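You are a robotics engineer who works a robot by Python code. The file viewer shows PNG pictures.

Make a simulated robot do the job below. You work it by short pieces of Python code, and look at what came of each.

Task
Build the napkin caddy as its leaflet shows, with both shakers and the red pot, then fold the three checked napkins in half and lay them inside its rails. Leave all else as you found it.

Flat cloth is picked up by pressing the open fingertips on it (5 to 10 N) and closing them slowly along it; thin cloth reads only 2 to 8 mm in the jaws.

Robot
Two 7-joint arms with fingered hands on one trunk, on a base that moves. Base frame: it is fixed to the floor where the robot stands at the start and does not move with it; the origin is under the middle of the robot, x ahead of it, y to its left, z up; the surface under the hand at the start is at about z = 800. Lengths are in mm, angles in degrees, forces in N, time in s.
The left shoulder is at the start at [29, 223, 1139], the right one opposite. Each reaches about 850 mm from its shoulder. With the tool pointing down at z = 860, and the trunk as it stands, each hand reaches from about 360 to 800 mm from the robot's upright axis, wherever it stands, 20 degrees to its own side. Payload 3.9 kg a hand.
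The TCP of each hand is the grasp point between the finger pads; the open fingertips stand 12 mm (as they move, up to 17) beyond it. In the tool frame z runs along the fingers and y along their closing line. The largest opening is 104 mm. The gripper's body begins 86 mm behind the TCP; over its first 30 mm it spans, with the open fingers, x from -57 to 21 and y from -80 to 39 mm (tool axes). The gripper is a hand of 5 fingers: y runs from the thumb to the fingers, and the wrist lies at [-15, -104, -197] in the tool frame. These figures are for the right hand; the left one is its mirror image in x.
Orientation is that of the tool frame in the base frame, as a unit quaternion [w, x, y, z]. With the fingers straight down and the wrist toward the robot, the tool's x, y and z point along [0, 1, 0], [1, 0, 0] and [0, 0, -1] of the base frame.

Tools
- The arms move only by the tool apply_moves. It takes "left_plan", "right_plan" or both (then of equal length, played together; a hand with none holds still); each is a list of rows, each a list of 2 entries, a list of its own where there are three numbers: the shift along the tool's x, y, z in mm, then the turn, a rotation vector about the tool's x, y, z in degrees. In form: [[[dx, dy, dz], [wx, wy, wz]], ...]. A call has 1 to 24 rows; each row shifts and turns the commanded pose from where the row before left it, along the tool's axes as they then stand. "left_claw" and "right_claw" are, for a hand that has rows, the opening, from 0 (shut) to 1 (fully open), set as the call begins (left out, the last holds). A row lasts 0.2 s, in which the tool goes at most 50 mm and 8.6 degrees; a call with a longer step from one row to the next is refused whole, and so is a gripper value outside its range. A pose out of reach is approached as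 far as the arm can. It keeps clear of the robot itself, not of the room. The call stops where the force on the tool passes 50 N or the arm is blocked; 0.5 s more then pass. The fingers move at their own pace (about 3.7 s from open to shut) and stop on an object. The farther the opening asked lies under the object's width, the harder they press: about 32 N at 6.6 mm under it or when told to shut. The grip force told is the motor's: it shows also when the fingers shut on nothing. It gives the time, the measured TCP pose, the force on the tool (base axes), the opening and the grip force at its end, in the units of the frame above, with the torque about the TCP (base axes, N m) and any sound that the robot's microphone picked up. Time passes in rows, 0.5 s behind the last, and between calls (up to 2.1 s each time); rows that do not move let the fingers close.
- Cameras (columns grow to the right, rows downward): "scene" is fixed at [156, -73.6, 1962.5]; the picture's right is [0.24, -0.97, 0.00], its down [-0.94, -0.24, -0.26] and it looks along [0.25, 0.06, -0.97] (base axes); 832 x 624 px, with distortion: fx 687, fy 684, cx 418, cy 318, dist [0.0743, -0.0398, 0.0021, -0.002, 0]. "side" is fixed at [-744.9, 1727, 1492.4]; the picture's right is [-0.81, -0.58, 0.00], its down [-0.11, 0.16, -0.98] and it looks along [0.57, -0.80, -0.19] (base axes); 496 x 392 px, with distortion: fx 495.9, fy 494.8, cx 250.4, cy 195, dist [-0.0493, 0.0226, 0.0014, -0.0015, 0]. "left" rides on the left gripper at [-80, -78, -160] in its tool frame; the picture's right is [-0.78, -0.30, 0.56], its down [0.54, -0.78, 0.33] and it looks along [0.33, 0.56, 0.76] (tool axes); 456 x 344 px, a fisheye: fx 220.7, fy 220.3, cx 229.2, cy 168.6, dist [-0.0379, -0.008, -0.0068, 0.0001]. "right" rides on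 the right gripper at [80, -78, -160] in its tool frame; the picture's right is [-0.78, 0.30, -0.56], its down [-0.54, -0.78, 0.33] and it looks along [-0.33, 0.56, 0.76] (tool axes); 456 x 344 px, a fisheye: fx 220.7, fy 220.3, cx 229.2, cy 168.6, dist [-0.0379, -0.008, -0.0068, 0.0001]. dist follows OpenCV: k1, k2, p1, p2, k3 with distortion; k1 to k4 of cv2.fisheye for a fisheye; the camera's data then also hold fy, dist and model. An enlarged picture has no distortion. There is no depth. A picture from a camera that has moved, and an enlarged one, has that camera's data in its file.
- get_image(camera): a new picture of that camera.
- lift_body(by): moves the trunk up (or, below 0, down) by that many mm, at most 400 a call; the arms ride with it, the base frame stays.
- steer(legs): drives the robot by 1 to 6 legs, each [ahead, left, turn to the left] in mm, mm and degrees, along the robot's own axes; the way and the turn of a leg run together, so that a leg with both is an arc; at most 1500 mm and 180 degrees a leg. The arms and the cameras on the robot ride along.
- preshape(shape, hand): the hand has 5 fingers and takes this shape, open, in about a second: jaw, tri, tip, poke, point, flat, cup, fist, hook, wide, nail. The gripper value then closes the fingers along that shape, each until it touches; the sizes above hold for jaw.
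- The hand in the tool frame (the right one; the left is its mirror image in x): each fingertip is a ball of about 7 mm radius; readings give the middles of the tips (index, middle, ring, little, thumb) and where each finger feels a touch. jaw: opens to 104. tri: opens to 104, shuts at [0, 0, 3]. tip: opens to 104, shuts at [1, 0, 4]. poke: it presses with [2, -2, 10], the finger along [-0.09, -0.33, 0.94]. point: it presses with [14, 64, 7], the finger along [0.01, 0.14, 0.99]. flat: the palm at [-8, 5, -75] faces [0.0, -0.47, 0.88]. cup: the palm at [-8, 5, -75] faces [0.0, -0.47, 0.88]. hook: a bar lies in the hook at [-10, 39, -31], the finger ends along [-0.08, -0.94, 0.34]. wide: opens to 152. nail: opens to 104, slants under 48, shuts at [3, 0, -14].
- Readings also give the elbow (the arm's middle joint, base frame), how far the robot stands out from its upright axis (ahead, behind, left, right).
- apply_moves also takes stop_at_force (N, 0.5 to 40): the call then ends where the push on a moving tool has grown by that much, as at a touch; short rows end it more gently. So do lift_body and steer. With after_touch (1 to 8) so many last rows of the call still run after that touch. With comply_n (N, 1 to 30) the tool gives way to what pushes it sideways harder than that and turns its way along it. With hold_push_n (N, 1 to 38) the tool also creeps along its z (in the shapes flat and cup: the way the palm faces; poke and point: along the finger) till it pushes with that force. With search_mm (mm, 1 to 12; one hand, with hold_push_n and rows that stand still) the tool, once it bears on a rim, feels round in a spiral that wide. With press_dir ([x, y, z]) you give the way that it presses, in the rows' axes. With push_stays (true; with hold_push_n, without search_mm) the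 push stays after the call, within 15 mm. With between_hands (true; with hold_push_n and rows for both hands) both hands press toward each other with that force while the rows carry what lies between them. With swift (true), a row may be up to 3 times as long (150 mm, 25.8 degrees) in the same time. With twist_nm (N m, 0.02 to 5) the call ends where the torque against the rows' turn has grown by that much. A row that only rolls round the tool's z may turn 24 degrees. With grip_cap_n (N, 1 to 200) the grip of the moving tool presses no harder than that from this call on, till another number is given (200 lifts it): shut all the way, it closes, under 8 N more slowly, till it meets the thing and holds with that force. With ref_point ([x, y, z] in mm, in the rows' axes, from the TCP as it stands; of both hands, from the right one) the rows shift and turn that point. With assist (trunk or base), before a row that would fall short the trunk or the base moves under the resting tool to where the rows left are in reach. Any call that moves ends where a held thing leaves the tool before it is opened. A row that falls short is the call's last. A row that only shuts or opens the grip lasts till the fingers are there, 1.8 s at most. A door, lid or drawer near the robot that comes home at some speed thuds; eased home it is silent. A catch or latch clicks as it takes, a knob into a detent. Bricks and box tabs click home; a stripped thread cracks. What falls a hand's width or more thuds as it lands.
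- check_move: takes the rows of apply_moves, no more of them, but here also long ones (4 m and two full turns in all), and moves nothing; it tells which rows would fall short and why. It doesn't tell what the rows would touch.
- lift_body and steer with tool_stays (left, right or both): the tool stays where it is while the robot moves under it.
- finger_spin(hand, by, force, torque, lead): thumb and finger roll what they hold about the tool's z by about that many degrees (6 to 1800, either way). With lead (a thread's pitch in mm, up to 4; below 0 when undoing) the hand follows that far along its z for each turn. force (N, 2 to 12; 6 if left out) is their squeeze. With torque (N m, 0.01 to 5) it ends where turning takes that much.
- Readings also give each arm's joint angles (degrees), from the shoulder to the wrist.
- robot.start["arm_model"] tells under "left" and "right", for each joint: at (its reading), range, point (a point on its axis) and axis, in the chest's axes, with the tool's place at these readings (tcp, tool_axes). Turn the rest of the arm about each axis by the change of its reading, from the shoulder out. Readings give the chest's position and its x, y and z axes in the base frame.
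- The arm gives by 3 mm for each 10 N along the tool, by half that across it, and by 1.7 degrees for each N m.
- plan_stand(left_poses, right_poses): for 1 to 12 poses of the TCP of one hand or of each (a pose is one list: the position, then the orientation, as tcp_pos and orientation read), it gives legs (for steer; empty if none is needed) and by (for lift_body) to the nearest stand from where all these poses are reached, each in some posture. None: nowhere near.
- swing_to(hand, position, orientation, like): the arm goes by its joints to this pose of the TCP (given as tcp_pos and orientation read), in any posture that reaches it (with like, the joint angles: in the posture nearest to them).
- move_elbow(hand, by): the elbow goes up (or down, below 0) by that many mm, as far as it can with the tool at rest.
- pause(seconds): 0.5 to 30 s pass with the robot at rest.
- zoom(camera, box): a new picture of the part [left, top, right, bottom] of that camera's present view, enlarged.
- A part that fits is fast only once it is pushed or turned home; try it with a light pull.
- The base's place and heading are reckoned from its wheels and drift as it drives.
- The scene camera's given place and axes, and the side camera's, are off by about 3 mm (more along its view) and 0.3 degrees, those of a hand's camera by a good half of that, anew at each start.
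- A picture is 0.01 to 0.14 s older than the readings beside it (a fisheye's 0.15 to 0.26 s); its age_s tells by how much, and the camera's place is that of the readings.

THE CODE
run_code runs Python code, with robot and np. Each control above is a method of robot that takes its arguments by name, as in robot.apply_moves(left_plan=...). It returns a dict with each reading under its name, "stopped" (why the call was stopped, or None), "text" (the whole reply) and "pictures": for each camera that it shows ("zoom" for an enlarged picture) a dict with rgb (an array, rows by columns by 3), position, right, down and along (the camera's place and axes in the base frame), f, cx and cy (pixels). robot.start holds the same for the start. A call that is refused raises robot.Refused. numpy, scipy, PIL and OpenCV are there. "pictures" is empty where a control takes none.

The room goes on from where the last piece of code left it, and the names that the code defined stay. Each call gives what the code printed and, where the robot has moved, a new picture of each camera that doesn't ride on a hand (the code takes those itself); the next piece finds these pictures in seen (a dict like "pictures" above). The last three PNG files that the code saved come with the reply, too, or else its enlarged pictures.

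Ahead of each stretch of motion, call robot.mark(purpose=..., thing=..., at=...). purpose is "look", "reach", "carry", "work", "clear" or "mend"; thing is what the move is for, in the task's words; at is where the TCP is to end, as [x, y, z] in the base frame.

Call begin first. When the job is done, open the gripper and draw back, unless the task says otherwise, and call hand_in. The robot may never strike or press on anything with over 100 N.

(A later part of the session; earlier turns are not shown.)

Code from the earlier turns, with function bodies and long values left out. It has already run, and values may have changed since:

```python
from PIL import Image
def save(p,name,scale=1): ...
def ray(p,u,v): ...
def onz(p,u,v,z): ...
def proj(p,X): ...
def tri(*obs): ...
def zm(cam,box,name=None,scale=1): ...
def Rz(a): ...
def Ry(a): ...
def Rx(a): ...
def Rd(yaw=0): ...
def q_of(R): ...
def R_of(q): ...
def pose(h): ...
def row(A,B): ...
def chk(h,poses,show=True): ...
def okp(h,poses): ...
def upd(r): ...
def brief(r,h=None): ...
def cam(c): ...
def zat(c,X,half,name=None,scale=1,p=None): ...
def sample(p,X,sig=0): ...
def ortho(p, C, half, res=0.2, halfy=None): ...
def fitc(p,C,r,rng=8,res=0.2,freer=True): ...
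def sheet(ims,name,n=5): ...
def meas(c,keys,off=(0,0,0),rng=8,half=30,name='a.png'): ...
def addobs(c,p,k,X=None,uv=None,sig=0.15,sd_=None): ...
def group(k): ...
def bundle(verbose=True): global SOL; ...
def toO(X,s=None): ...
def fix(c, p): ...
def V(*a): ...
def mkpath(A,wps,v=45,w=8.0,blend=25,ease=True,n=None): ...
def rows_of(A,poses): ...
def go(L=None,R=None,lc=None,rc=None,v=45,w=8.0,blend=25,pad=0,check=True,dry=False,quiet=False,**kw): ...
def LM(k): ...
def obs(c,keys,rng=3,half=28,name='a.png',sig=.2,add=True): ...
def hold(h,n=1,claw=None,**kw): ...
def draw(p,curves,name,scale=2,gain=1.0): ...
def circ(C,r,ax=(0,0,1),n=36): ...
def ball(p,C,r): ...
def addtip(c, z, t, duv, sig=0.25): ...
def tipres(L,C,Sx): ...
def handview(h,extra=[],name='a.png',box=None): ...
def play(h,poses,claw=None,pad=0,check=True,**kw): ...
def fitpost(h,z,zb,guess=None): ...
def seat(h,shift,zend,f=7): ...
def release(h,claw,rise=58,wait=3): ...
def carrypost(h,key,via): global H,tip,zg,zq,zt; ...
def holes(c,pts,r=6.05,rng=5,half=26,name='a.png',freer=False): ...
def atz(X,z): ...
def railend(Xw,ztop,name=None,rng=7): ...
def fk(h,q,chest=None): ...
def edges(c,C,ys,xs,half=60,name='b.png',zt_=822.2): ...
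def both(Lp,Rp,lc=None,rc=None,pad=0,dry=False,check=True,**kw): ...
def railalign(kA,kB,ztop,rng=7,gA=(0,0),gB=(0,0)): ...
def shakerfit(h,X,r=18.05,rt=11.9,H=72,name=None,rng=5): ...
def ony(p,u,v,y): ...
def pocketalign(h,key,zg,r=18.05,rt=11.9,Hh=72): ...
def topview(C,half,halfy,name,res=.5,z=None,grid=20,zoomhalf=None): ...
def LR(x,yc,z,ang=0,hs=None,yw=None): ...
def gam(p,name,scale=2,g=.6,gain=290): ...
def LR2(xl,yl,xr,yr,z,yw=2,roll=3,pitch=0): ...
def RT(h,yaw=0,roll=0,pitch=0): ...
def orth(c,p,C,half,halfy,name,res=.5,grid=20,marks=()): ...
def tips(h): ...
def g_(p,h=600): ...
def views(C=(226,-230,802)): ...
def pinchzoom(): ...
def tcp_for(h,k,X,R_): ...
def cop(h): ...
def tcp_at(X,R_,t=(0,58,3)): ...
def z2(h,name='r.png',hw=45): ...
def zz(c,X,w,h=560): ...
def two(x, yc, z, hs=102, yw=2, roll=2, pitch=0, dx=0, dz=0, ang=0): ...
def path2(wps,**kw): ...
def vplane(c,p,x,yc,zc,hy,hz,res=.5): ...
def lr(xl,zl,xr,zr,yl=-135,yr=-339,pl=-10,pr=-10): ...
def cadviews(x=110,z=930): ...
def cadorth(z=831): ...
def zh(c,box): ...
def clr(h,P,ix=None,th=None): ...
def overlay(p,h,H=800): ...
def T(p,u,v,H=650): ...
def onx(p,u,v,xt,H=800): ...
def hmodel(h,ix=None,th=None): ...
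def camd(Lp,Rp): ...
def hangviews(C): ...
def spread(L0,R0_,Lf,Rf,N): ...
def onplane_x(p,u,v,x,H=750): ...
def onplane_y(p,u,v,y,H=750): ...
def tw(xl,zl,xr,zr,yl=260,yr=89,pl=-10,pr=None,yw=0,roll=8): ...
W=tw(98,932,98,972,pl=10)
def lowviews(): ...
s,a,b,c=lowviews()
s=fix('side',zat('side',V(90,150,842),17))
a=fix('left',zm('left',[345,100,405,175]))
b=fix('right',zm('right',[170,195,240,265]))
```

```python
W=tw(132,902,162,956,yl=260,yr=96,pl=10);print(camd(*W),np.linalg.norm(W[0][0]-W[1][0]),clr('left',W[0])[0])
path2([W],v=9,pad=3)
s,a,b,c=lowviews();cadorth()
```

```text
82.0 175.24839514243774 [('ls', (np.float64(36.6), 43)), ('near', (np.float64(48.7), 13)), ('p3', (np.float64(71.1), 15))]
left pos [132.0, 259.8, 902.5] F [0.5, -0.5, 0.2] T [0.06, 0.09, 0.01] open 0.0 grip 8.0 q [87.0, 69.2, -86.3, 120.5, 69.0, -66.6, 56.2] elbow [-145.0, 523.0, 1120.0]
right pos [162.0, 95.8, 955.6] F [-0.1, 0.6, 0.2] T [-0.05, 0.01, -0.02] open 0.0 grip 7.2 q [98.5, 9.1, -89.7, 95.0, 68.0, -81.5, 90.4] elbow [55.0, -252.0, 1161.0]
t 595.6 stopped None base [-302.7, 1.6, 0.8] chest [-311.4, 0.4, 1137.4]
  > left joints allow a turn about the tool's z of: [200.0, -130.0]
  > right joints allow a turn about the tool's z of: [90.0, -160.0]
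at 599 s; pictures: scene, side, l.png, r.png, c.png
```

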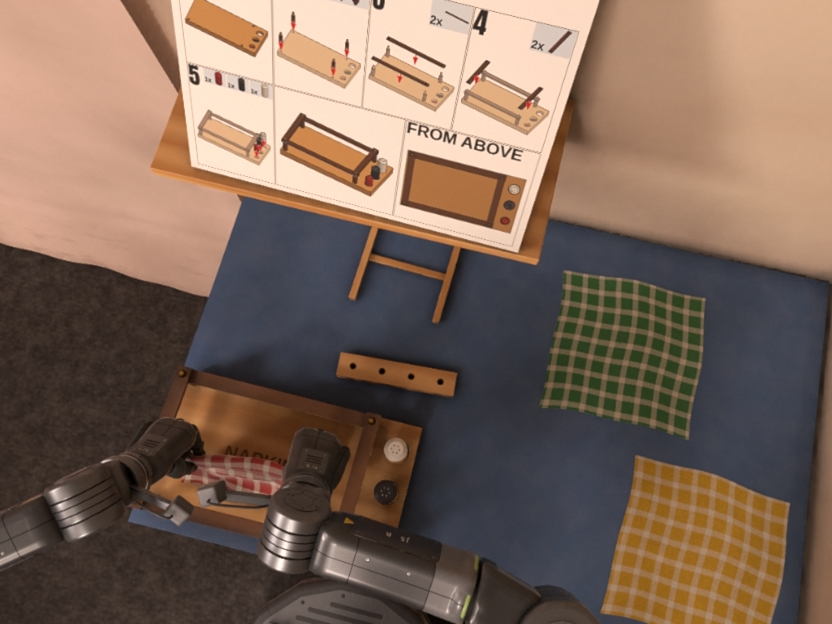

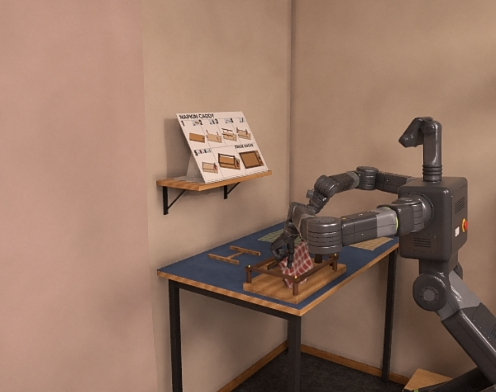

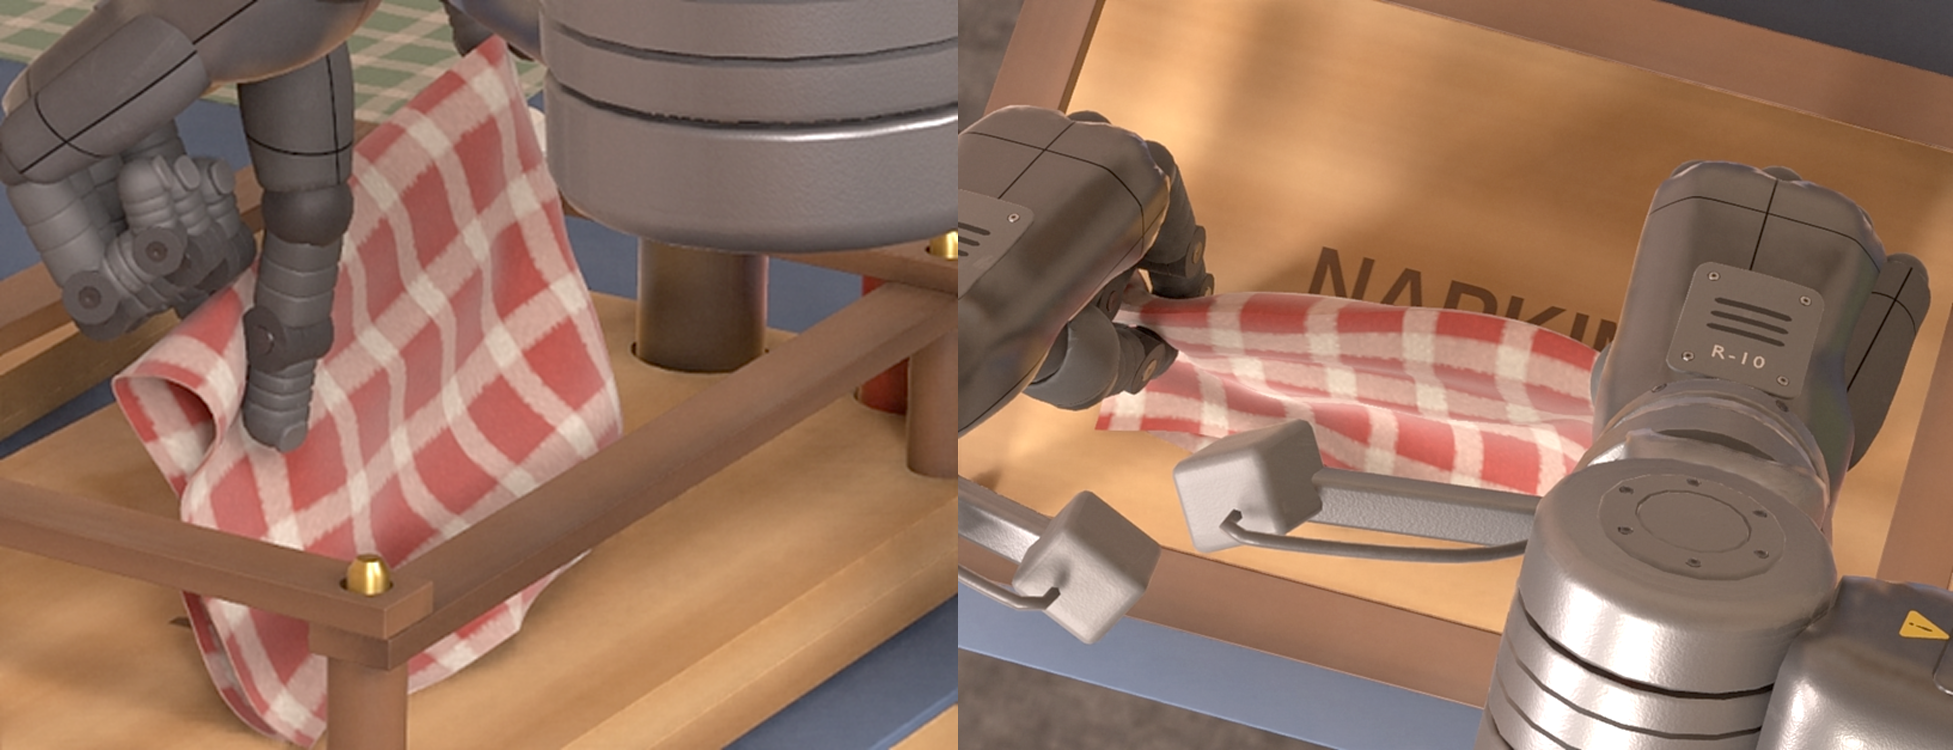

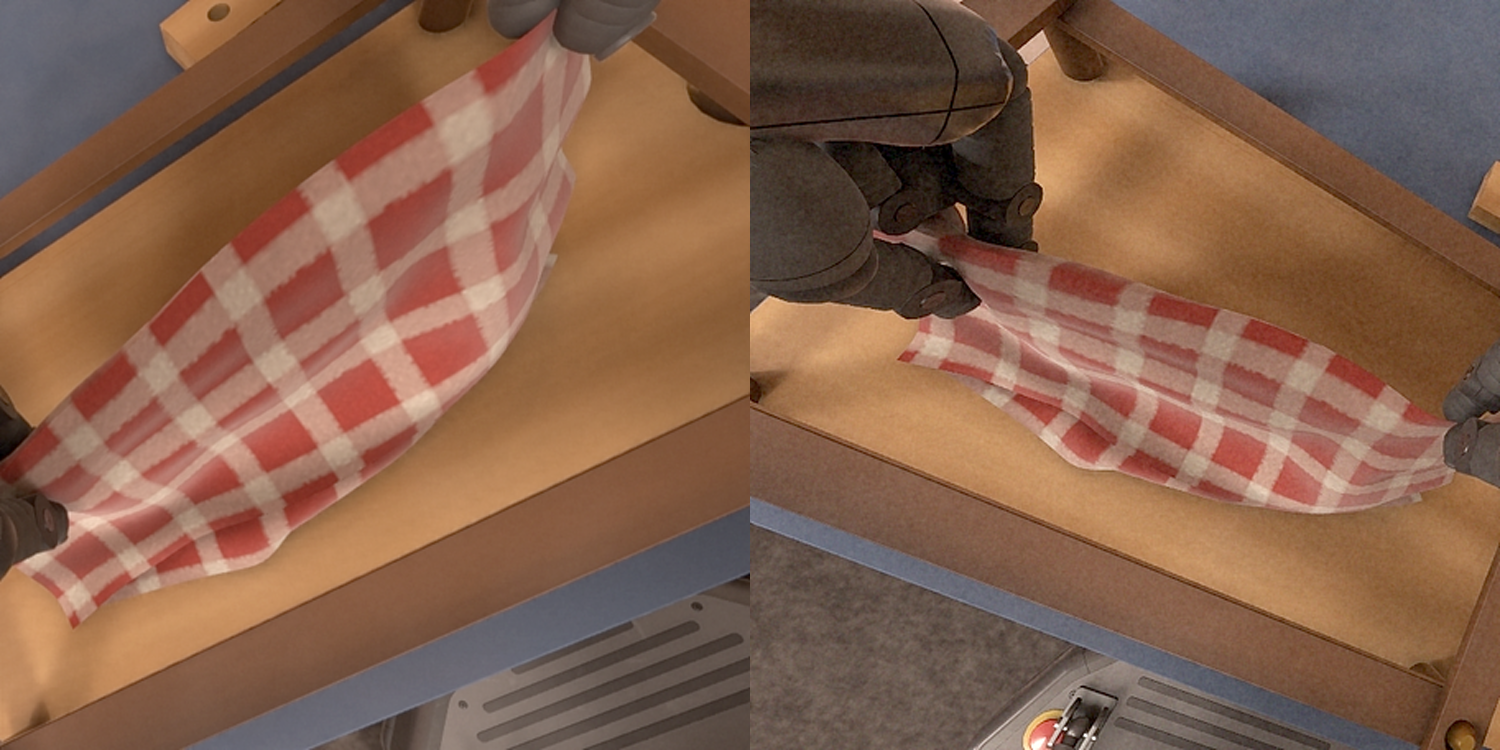

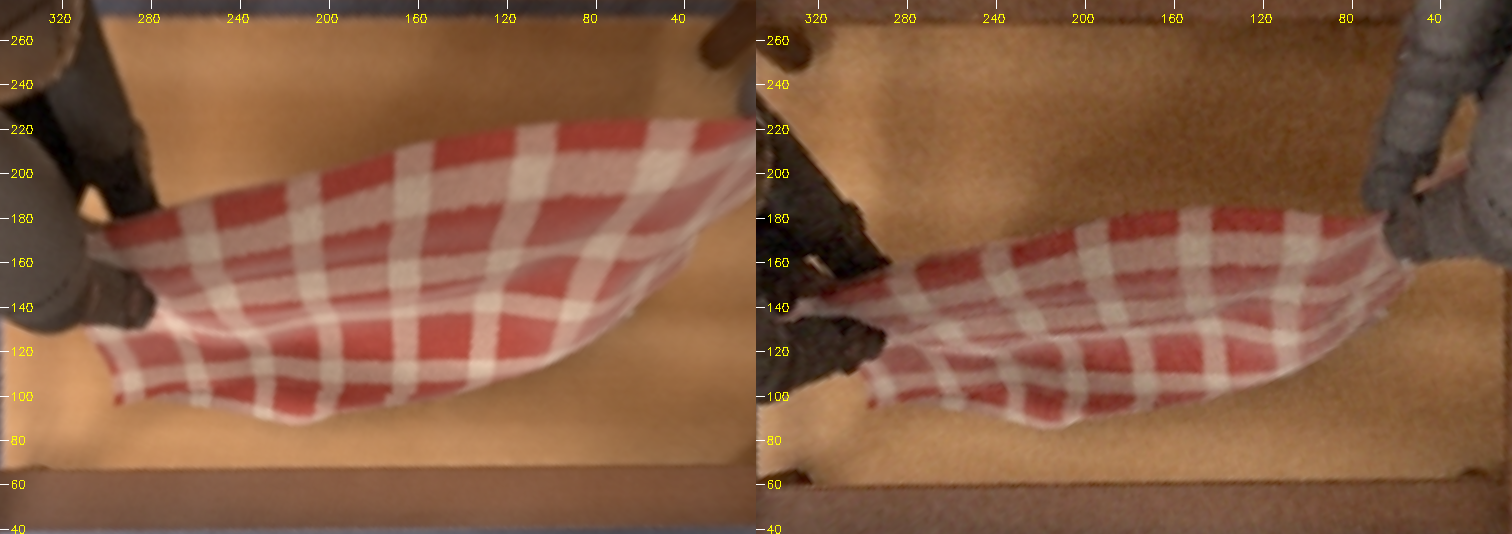

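```python
s=fix('side',zat('side',V(110,150,845),19));Image.fromarray(g_(s,900)).save('l.png')
a=fix('left',zm('left',[320,120,390,200]));b=fix('right',zm('right',[140,190,230,260]));Image.fromarray(np.hstack([g_(a,700),g_(b,700)])).save('r.png')
```

```text
at 599 s; pictures: l.png, r.png
```

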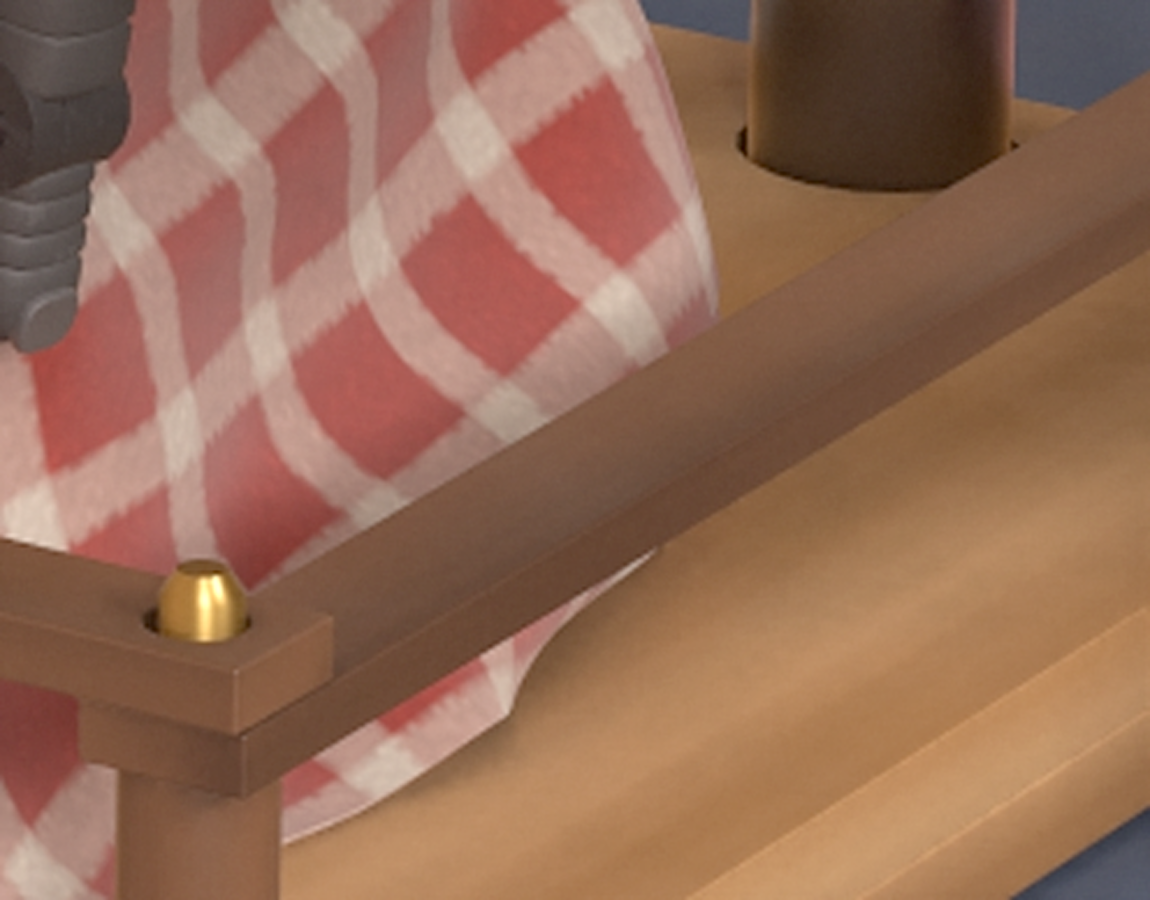

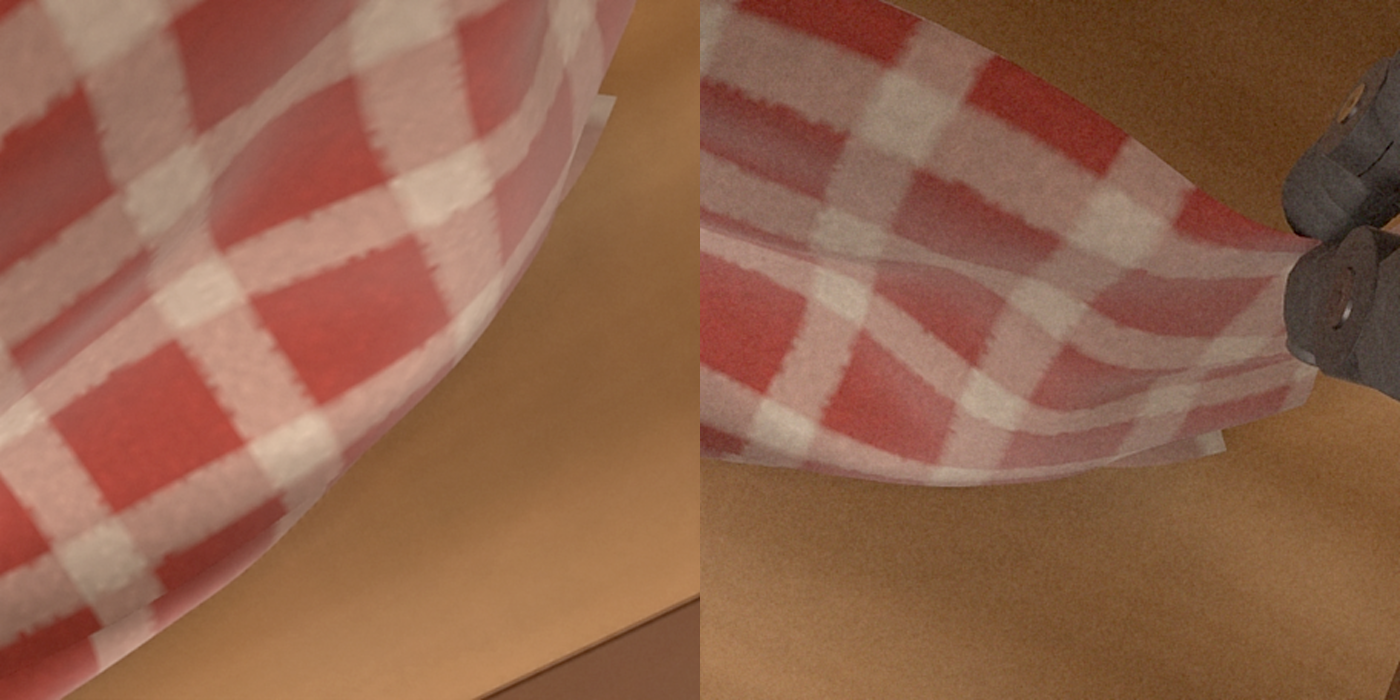

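```python
def tw2(L,R):
    return (V(*L[:3]),RT('left',L[3],L[4],L[5])),(V(*R[:3]),RT('right',R[3],R[4],R[5]))
W1=tw2((120,260,912,2,9,10),(135,98,975,-5,10,12));W2=tw2((110,260,916,4,9,10),(93,95,977,-12,11,14))
for W in (W1,W2):print(camd(*W),np.linalg.norm(W[0][0]-W[1][0]))
A=mkpath(pose('left'),[W1[0],W2[0]],n=8);B=mkpath(pose('right'),[W1[1],W2[1]],n=8);print([camd(a,b) for a,b in zip(A,B)],[round(np.linalg.norm(a[0]-b[0])) for a,b in zip(A,B)])
```

```text
89.0 174.46489618258454
87.0 176.7342637973746
[83.0, 86.0, 87.0, 88.0, 88.0, 88.0, 87.0, 87.0] [175, 175, 175, 175, 175, 175, 176, 177]
at 599 s; pictures: none, as the robot has not moved
```

```python
both(A,B,pad=4)
s,a,b,c=lowviews();cadorth()
```

```text
left pos [109.9, 260.5, 916.1] F [0.6, -0.5, 0.2] T [0.07, 0.1, 0.01] open 0.0 grip 8.3 q [87.6, 72.6, -84.9, 125.9, 69.0, -68.8, 62.1] elbow [-162.0, 530.0, 1124.0]
right pos [94.0, 95.1, 977.3] F [0.2, 0.8, 0.3] T [-0.09, 0.06, -0.02] open 0.0 grip 7.3 q [100.6, 8.9, -86.8, 106.6, 72.0, -90.6, 112.4] elbow [54.0, -252.0, 1174.0]
t 601.0 stopped None base [-302.7, 1.6, 0.8] chest [-311.8, 0.5, 1137.7]
  > left joints allow a turn about the tool's z of: [210.0, -120.0]
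  > right joints allow a turn about the tool's z of: [110.0, -240.0]
[[-1.3, 4.0, 4.1], [8.8, -3.1, -57.8], [25.2, -5.1, -64.8], [36.7, -6.3, -71.3], [4.5, -6.6, 2.9]] [[2.2, 1.1, 2.5], [-8.0, -2.3, -58.8], [-25.3, -4.5, -66.2], [-38.2, -5.4, -71.5], [-3.7, -9.9, 4.4]]
at 606 s; pictures: scene, side, l.png, r.png, c.png
```

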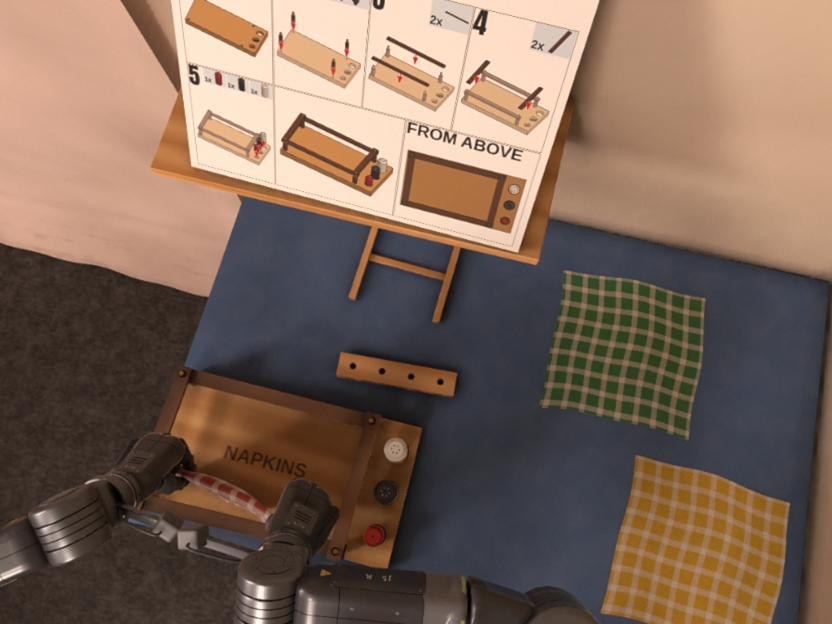

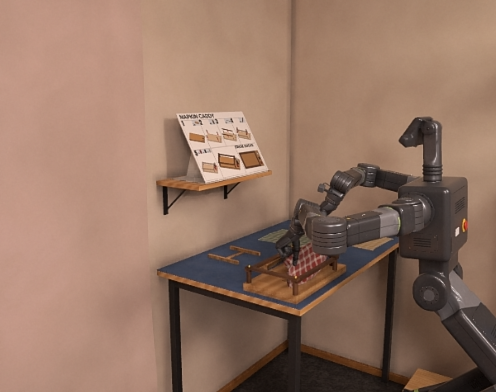

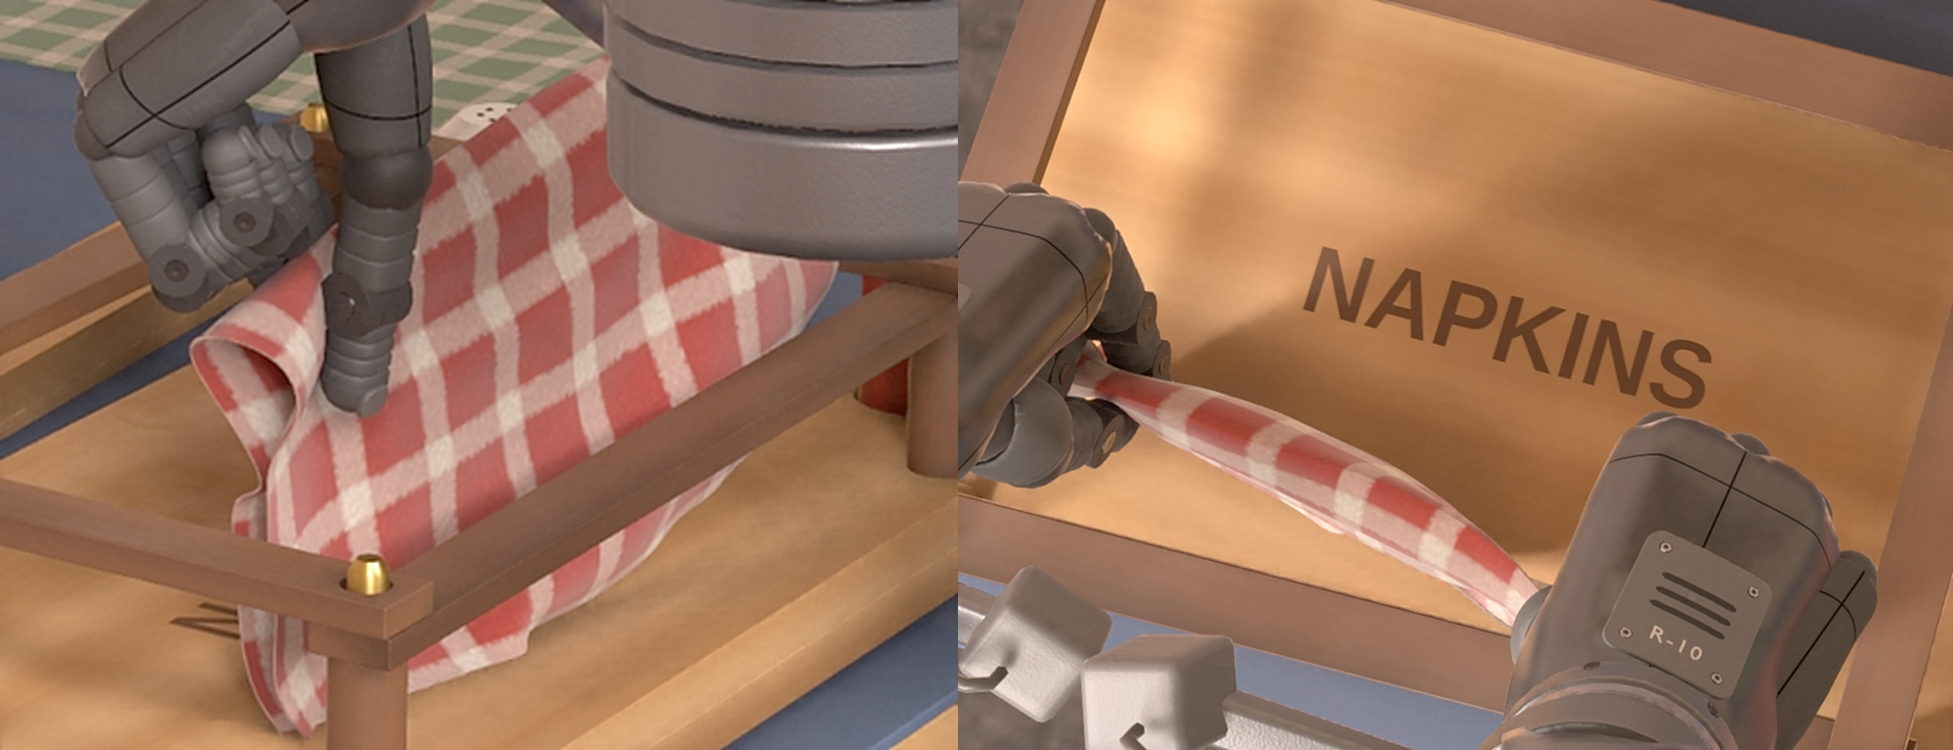

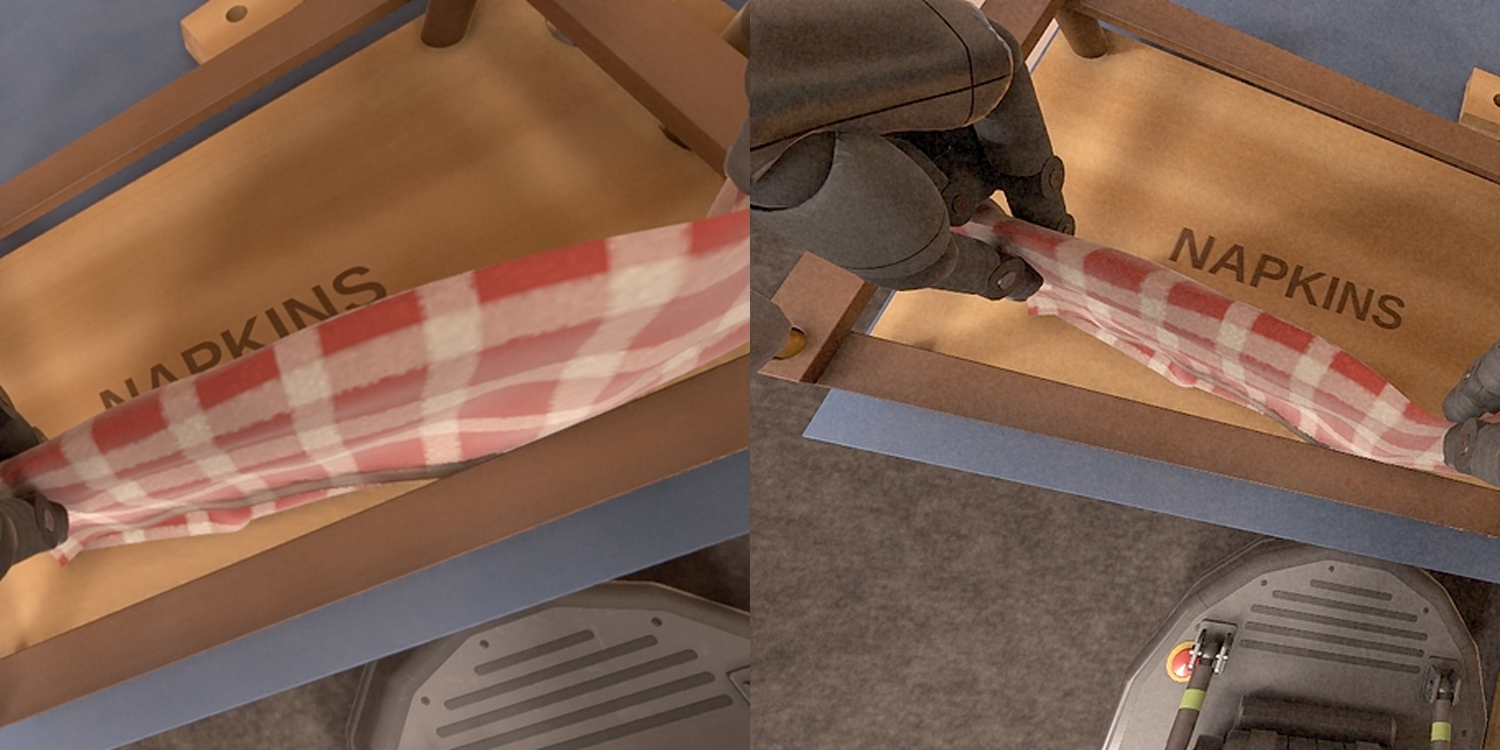

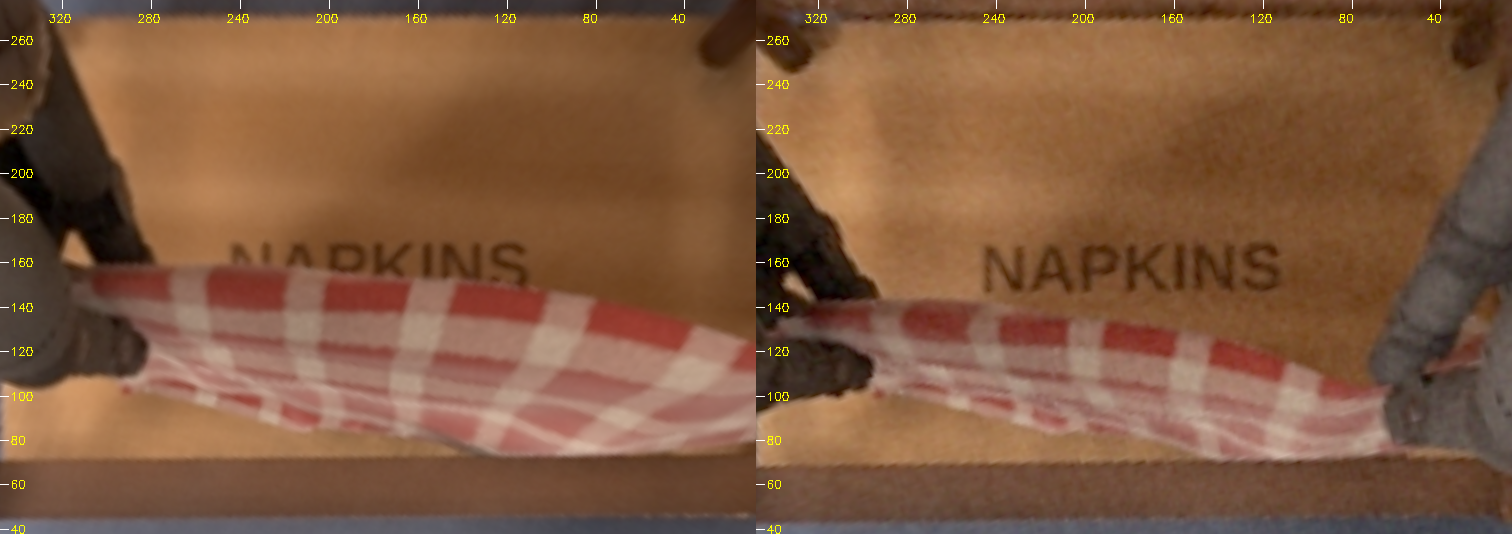

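```python
W1=tw2((111,260,913,4,9,10),(100,95,967,-12,11,14));W2=tw2((124,260,907,4,9,10),(142,94,957,-10,10,12))
path2([W1,W2],v=9,pad=3,blend=6)
s,a,b,c=lowviews();cadorth()
```

```text
left pos [124.0, 260.0, 907.3] F [0.8, -0.8, 0.3] T [0.11, 0.12, 0.02] open 0.0 grip 8.0 q [86.5, 70.6, -85.2, 122.9, 68.0, -67.7, 61.5] elbow [-153.0, 526.0, 1121.0]
right pos [141.4, 94.0, 956.8] F [0.2, 0.7, 0.3] T [-0.08, 0.05, -0.02] open 0.0 grip 6.9 q [98.4, 8.9, -89.1, 99.0, 68.2, -86.4, 103.9] elbow [56.0, -251.0, 1161.0]
t 611.1 stopped None base [-302.7, 1.6, 0.8] chest [-311.6, 0.5, 1137.7]
  > left joints allow a turn about the tool's z of: [210.0, -140.0]
  > right joints allow a turn about the tool's z of: [110.0, -180.0]
at 611 s; pictures: scene, side, l.png, r.png, c.png
```

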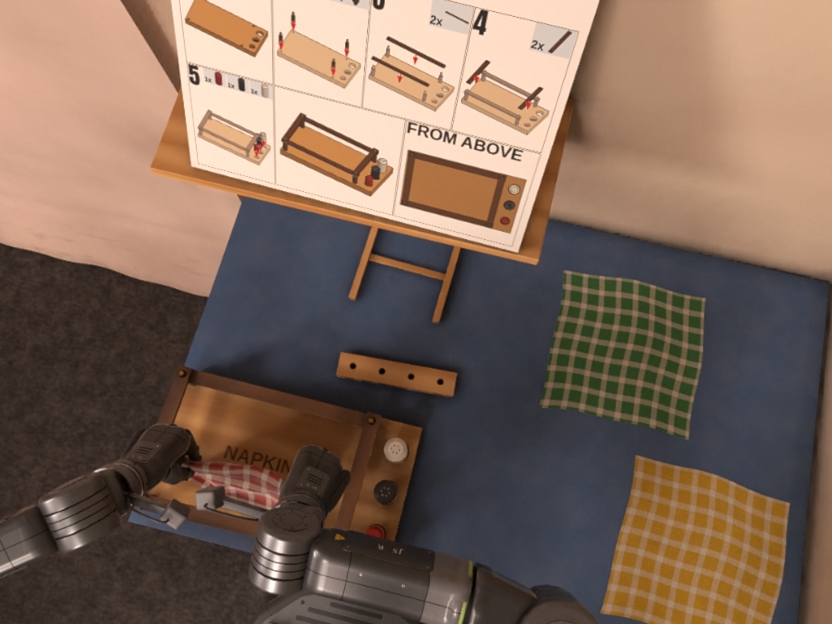

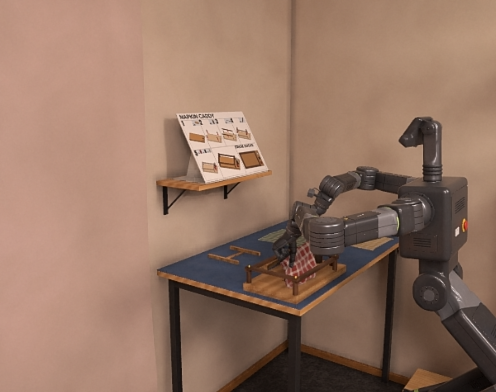

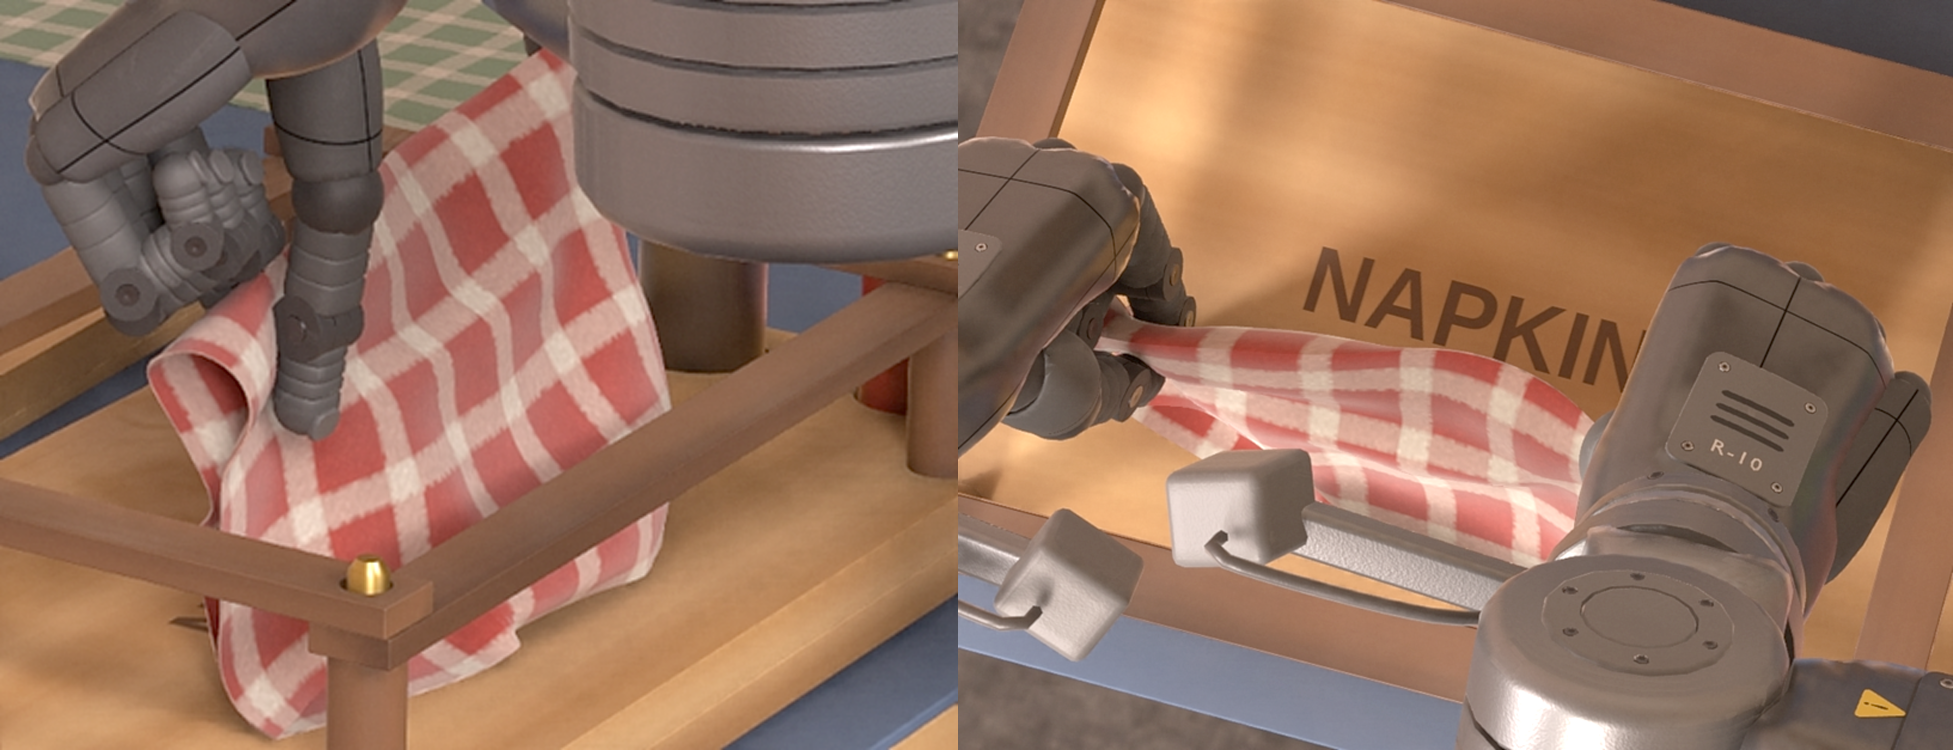

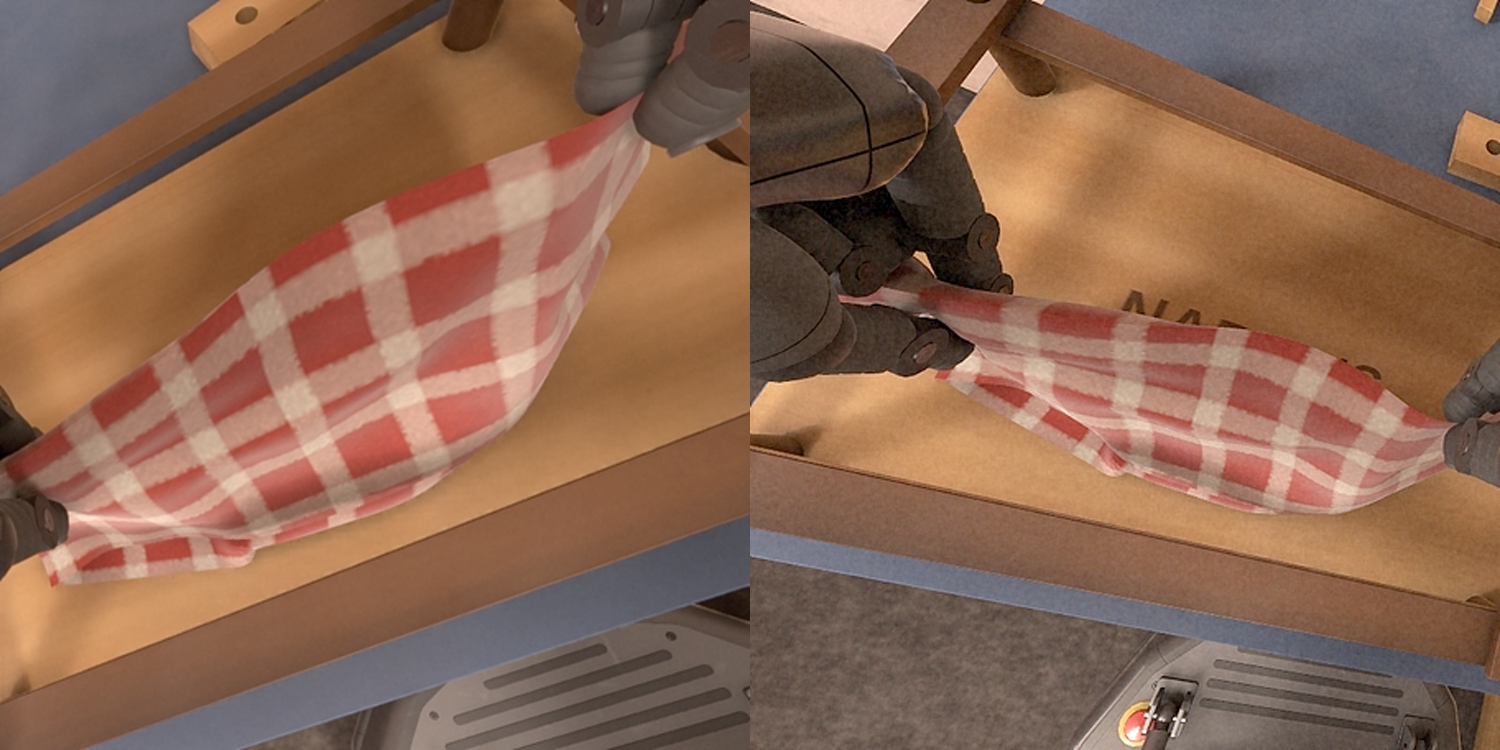

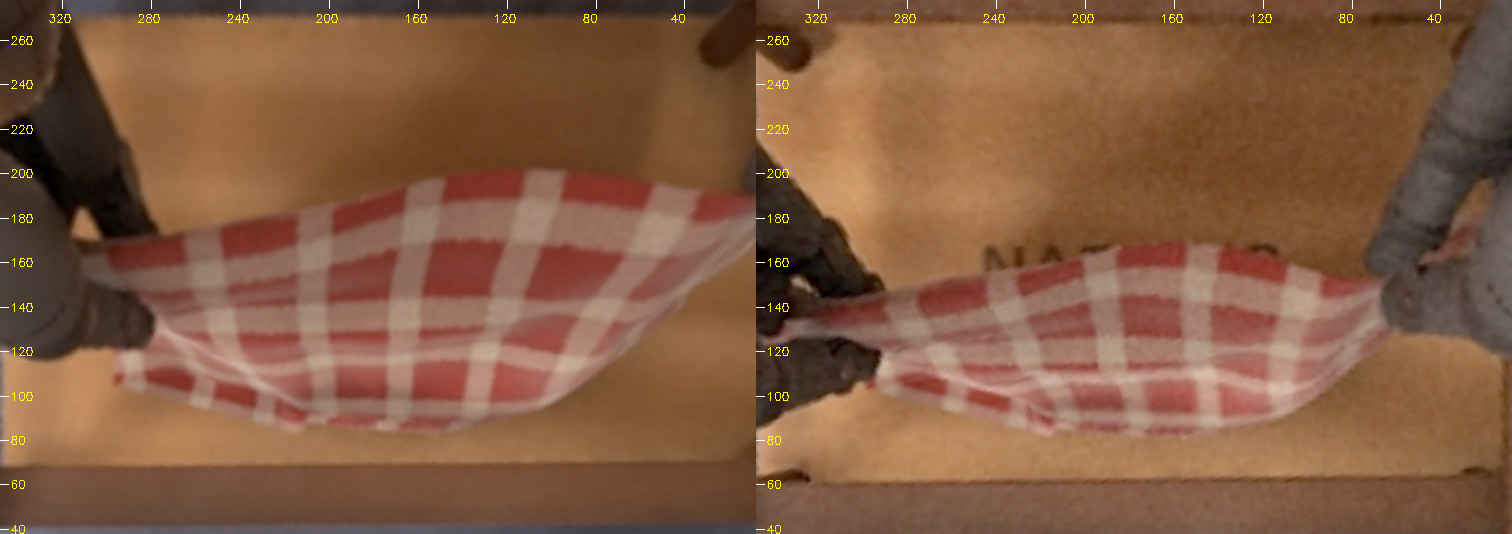

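```python
s=fix('side',zat('side',V(95,150,842),19));Image.fromarray(g_(s,900)).save('l.png')
c=fix('scene',zat('scene',V(125,110,860),50));Image.fromarray(g_(c,800)).save('r.png')
for uv in [(0,0)]: pass
print(proj(s,V(85,210,830)),proj(s,V(85,150,830)),proj(s,V(110,100,830)),s['rgb'].shape)
```

```text
[[176.99 321.94]] [[277.5  260.47]] [[282.92 194.83]] (388, 496, 3)
at 611 s; pictures: l.png, r.png
```

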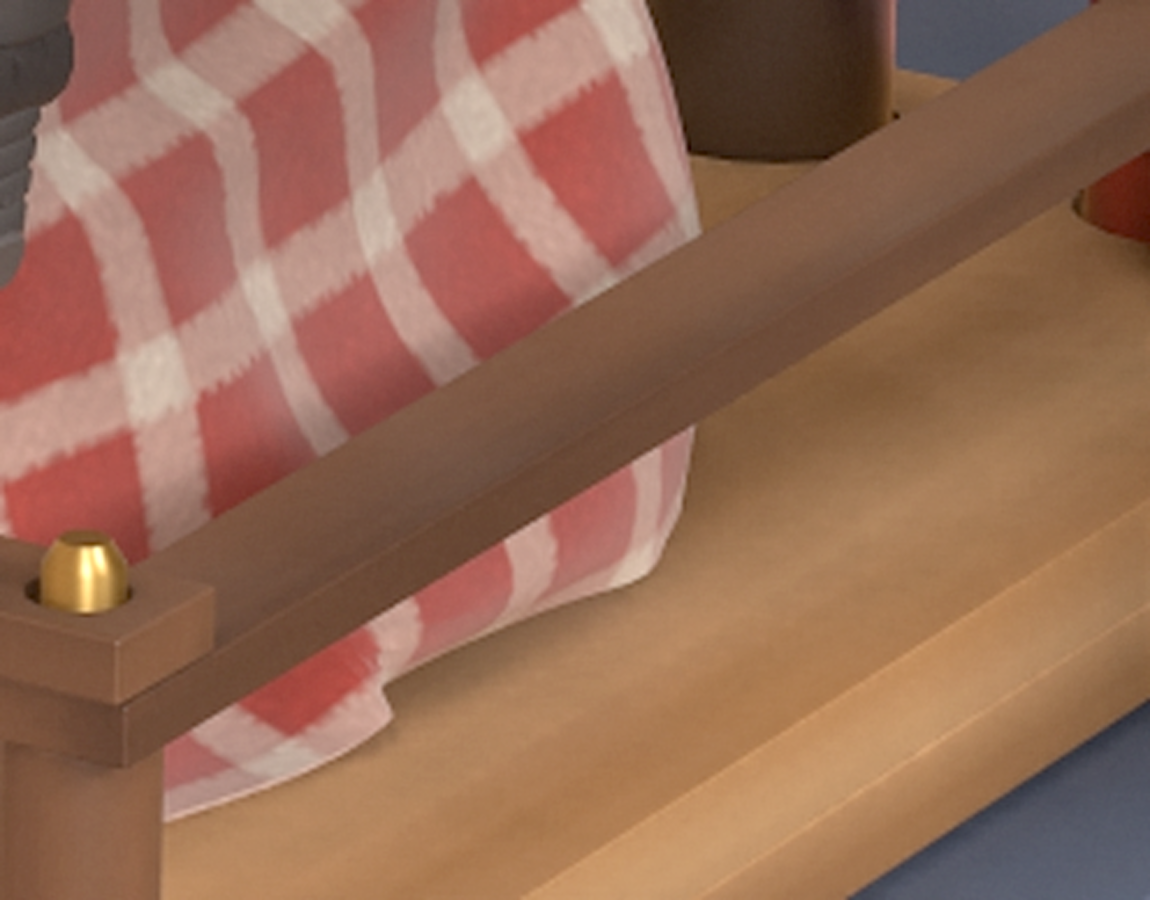

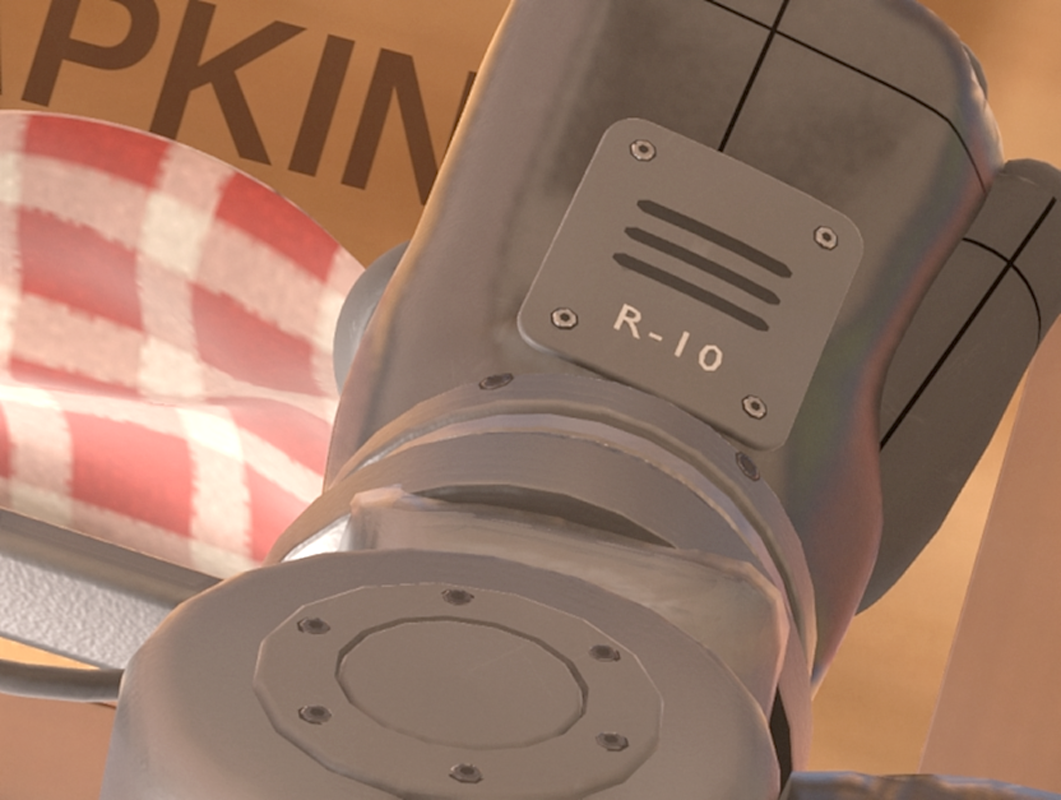

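```python
WS=[tw2((138,260,901,3,9,10),(160,93,942,-9,10,8)),tw2((155,260,890,1,8,10),(180,91,912,-6,8,0)),tw2((168,260,879,0,6,10),(194,90,886,-2,6,-6)),tw2((177,260,868,-2,4,10),(201,90,866,0,5,-10))]
for W in WS: print(camd(*W),round(np.linalg.norm(W[0][0]-W[1][0])),clr('left',W[0])[0][:2],clr('right',W[1])[0][:2])
path2(WS[:2],v=11,pad=3,blend=6)
s,a,b,c=lowviews();cadorth()
```

```text
71.0 173 [('ls', (np.float64(34.2), 43)), ('near', (np.float64(53.7), 13))] [('rs', (np.float64(67.1), 0)), ('shk', (np.float64(85.5), 55))]
49.0 172 [('ls', (np.float64(26.1), 55)), ('far', (np.float64(55.2), 31))] [('rs', (np.float64(46.5), 43)), ('far', (np.float64(53.3), 3))]
47.0 172 [('ls', (np.float64(17.9), 55)), ('far', (np.float64(38.7), 31))] [('rs', (np.float64(26.8), 43)), ('far', (np.float64(29.8), 3))]
55.0 172 [('ls', (np.float64(11.1), 55)), ('far', (np.float64(26.2), 7))] [('rs', (np.float64(10.2), 55)), ('far', (np.float64(17.5), 31))]
left pos [155.3, 260.0, 889.7] F [0.6, -0.6, 0.3] T [0.09, 0.11, 0.01] open 0.0 grip 7.7 q [86.5, 66.1, -87.8, 115.5, 67.8, -64.6, 56.1] elbow [-129.0, 515.0, 1117.0]
right pos [180.4, 90.8, 912.5] F [-0.2, 0.3, 0.2] T [-0.02, 0.01, -0.03] open 0.0 grip 7.5 q [96.5, 7.3, -97.8, 98.1, 53.2, -81.8, 105.3] elbow [57.0, -242.0, 1147.0]
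t 613.2 stopped None base [-302.7, 1.6, 0.8] chest [-311.5, 0.5, 1137.9]
  > left joints allow a turn about the tool's z of: [200.0, -150.0]
  > right joints allow a turn about the tool's z of: [110.0, -190.0]
at 615 s; pictures: scene, side, l.png, r.png, c.png
```

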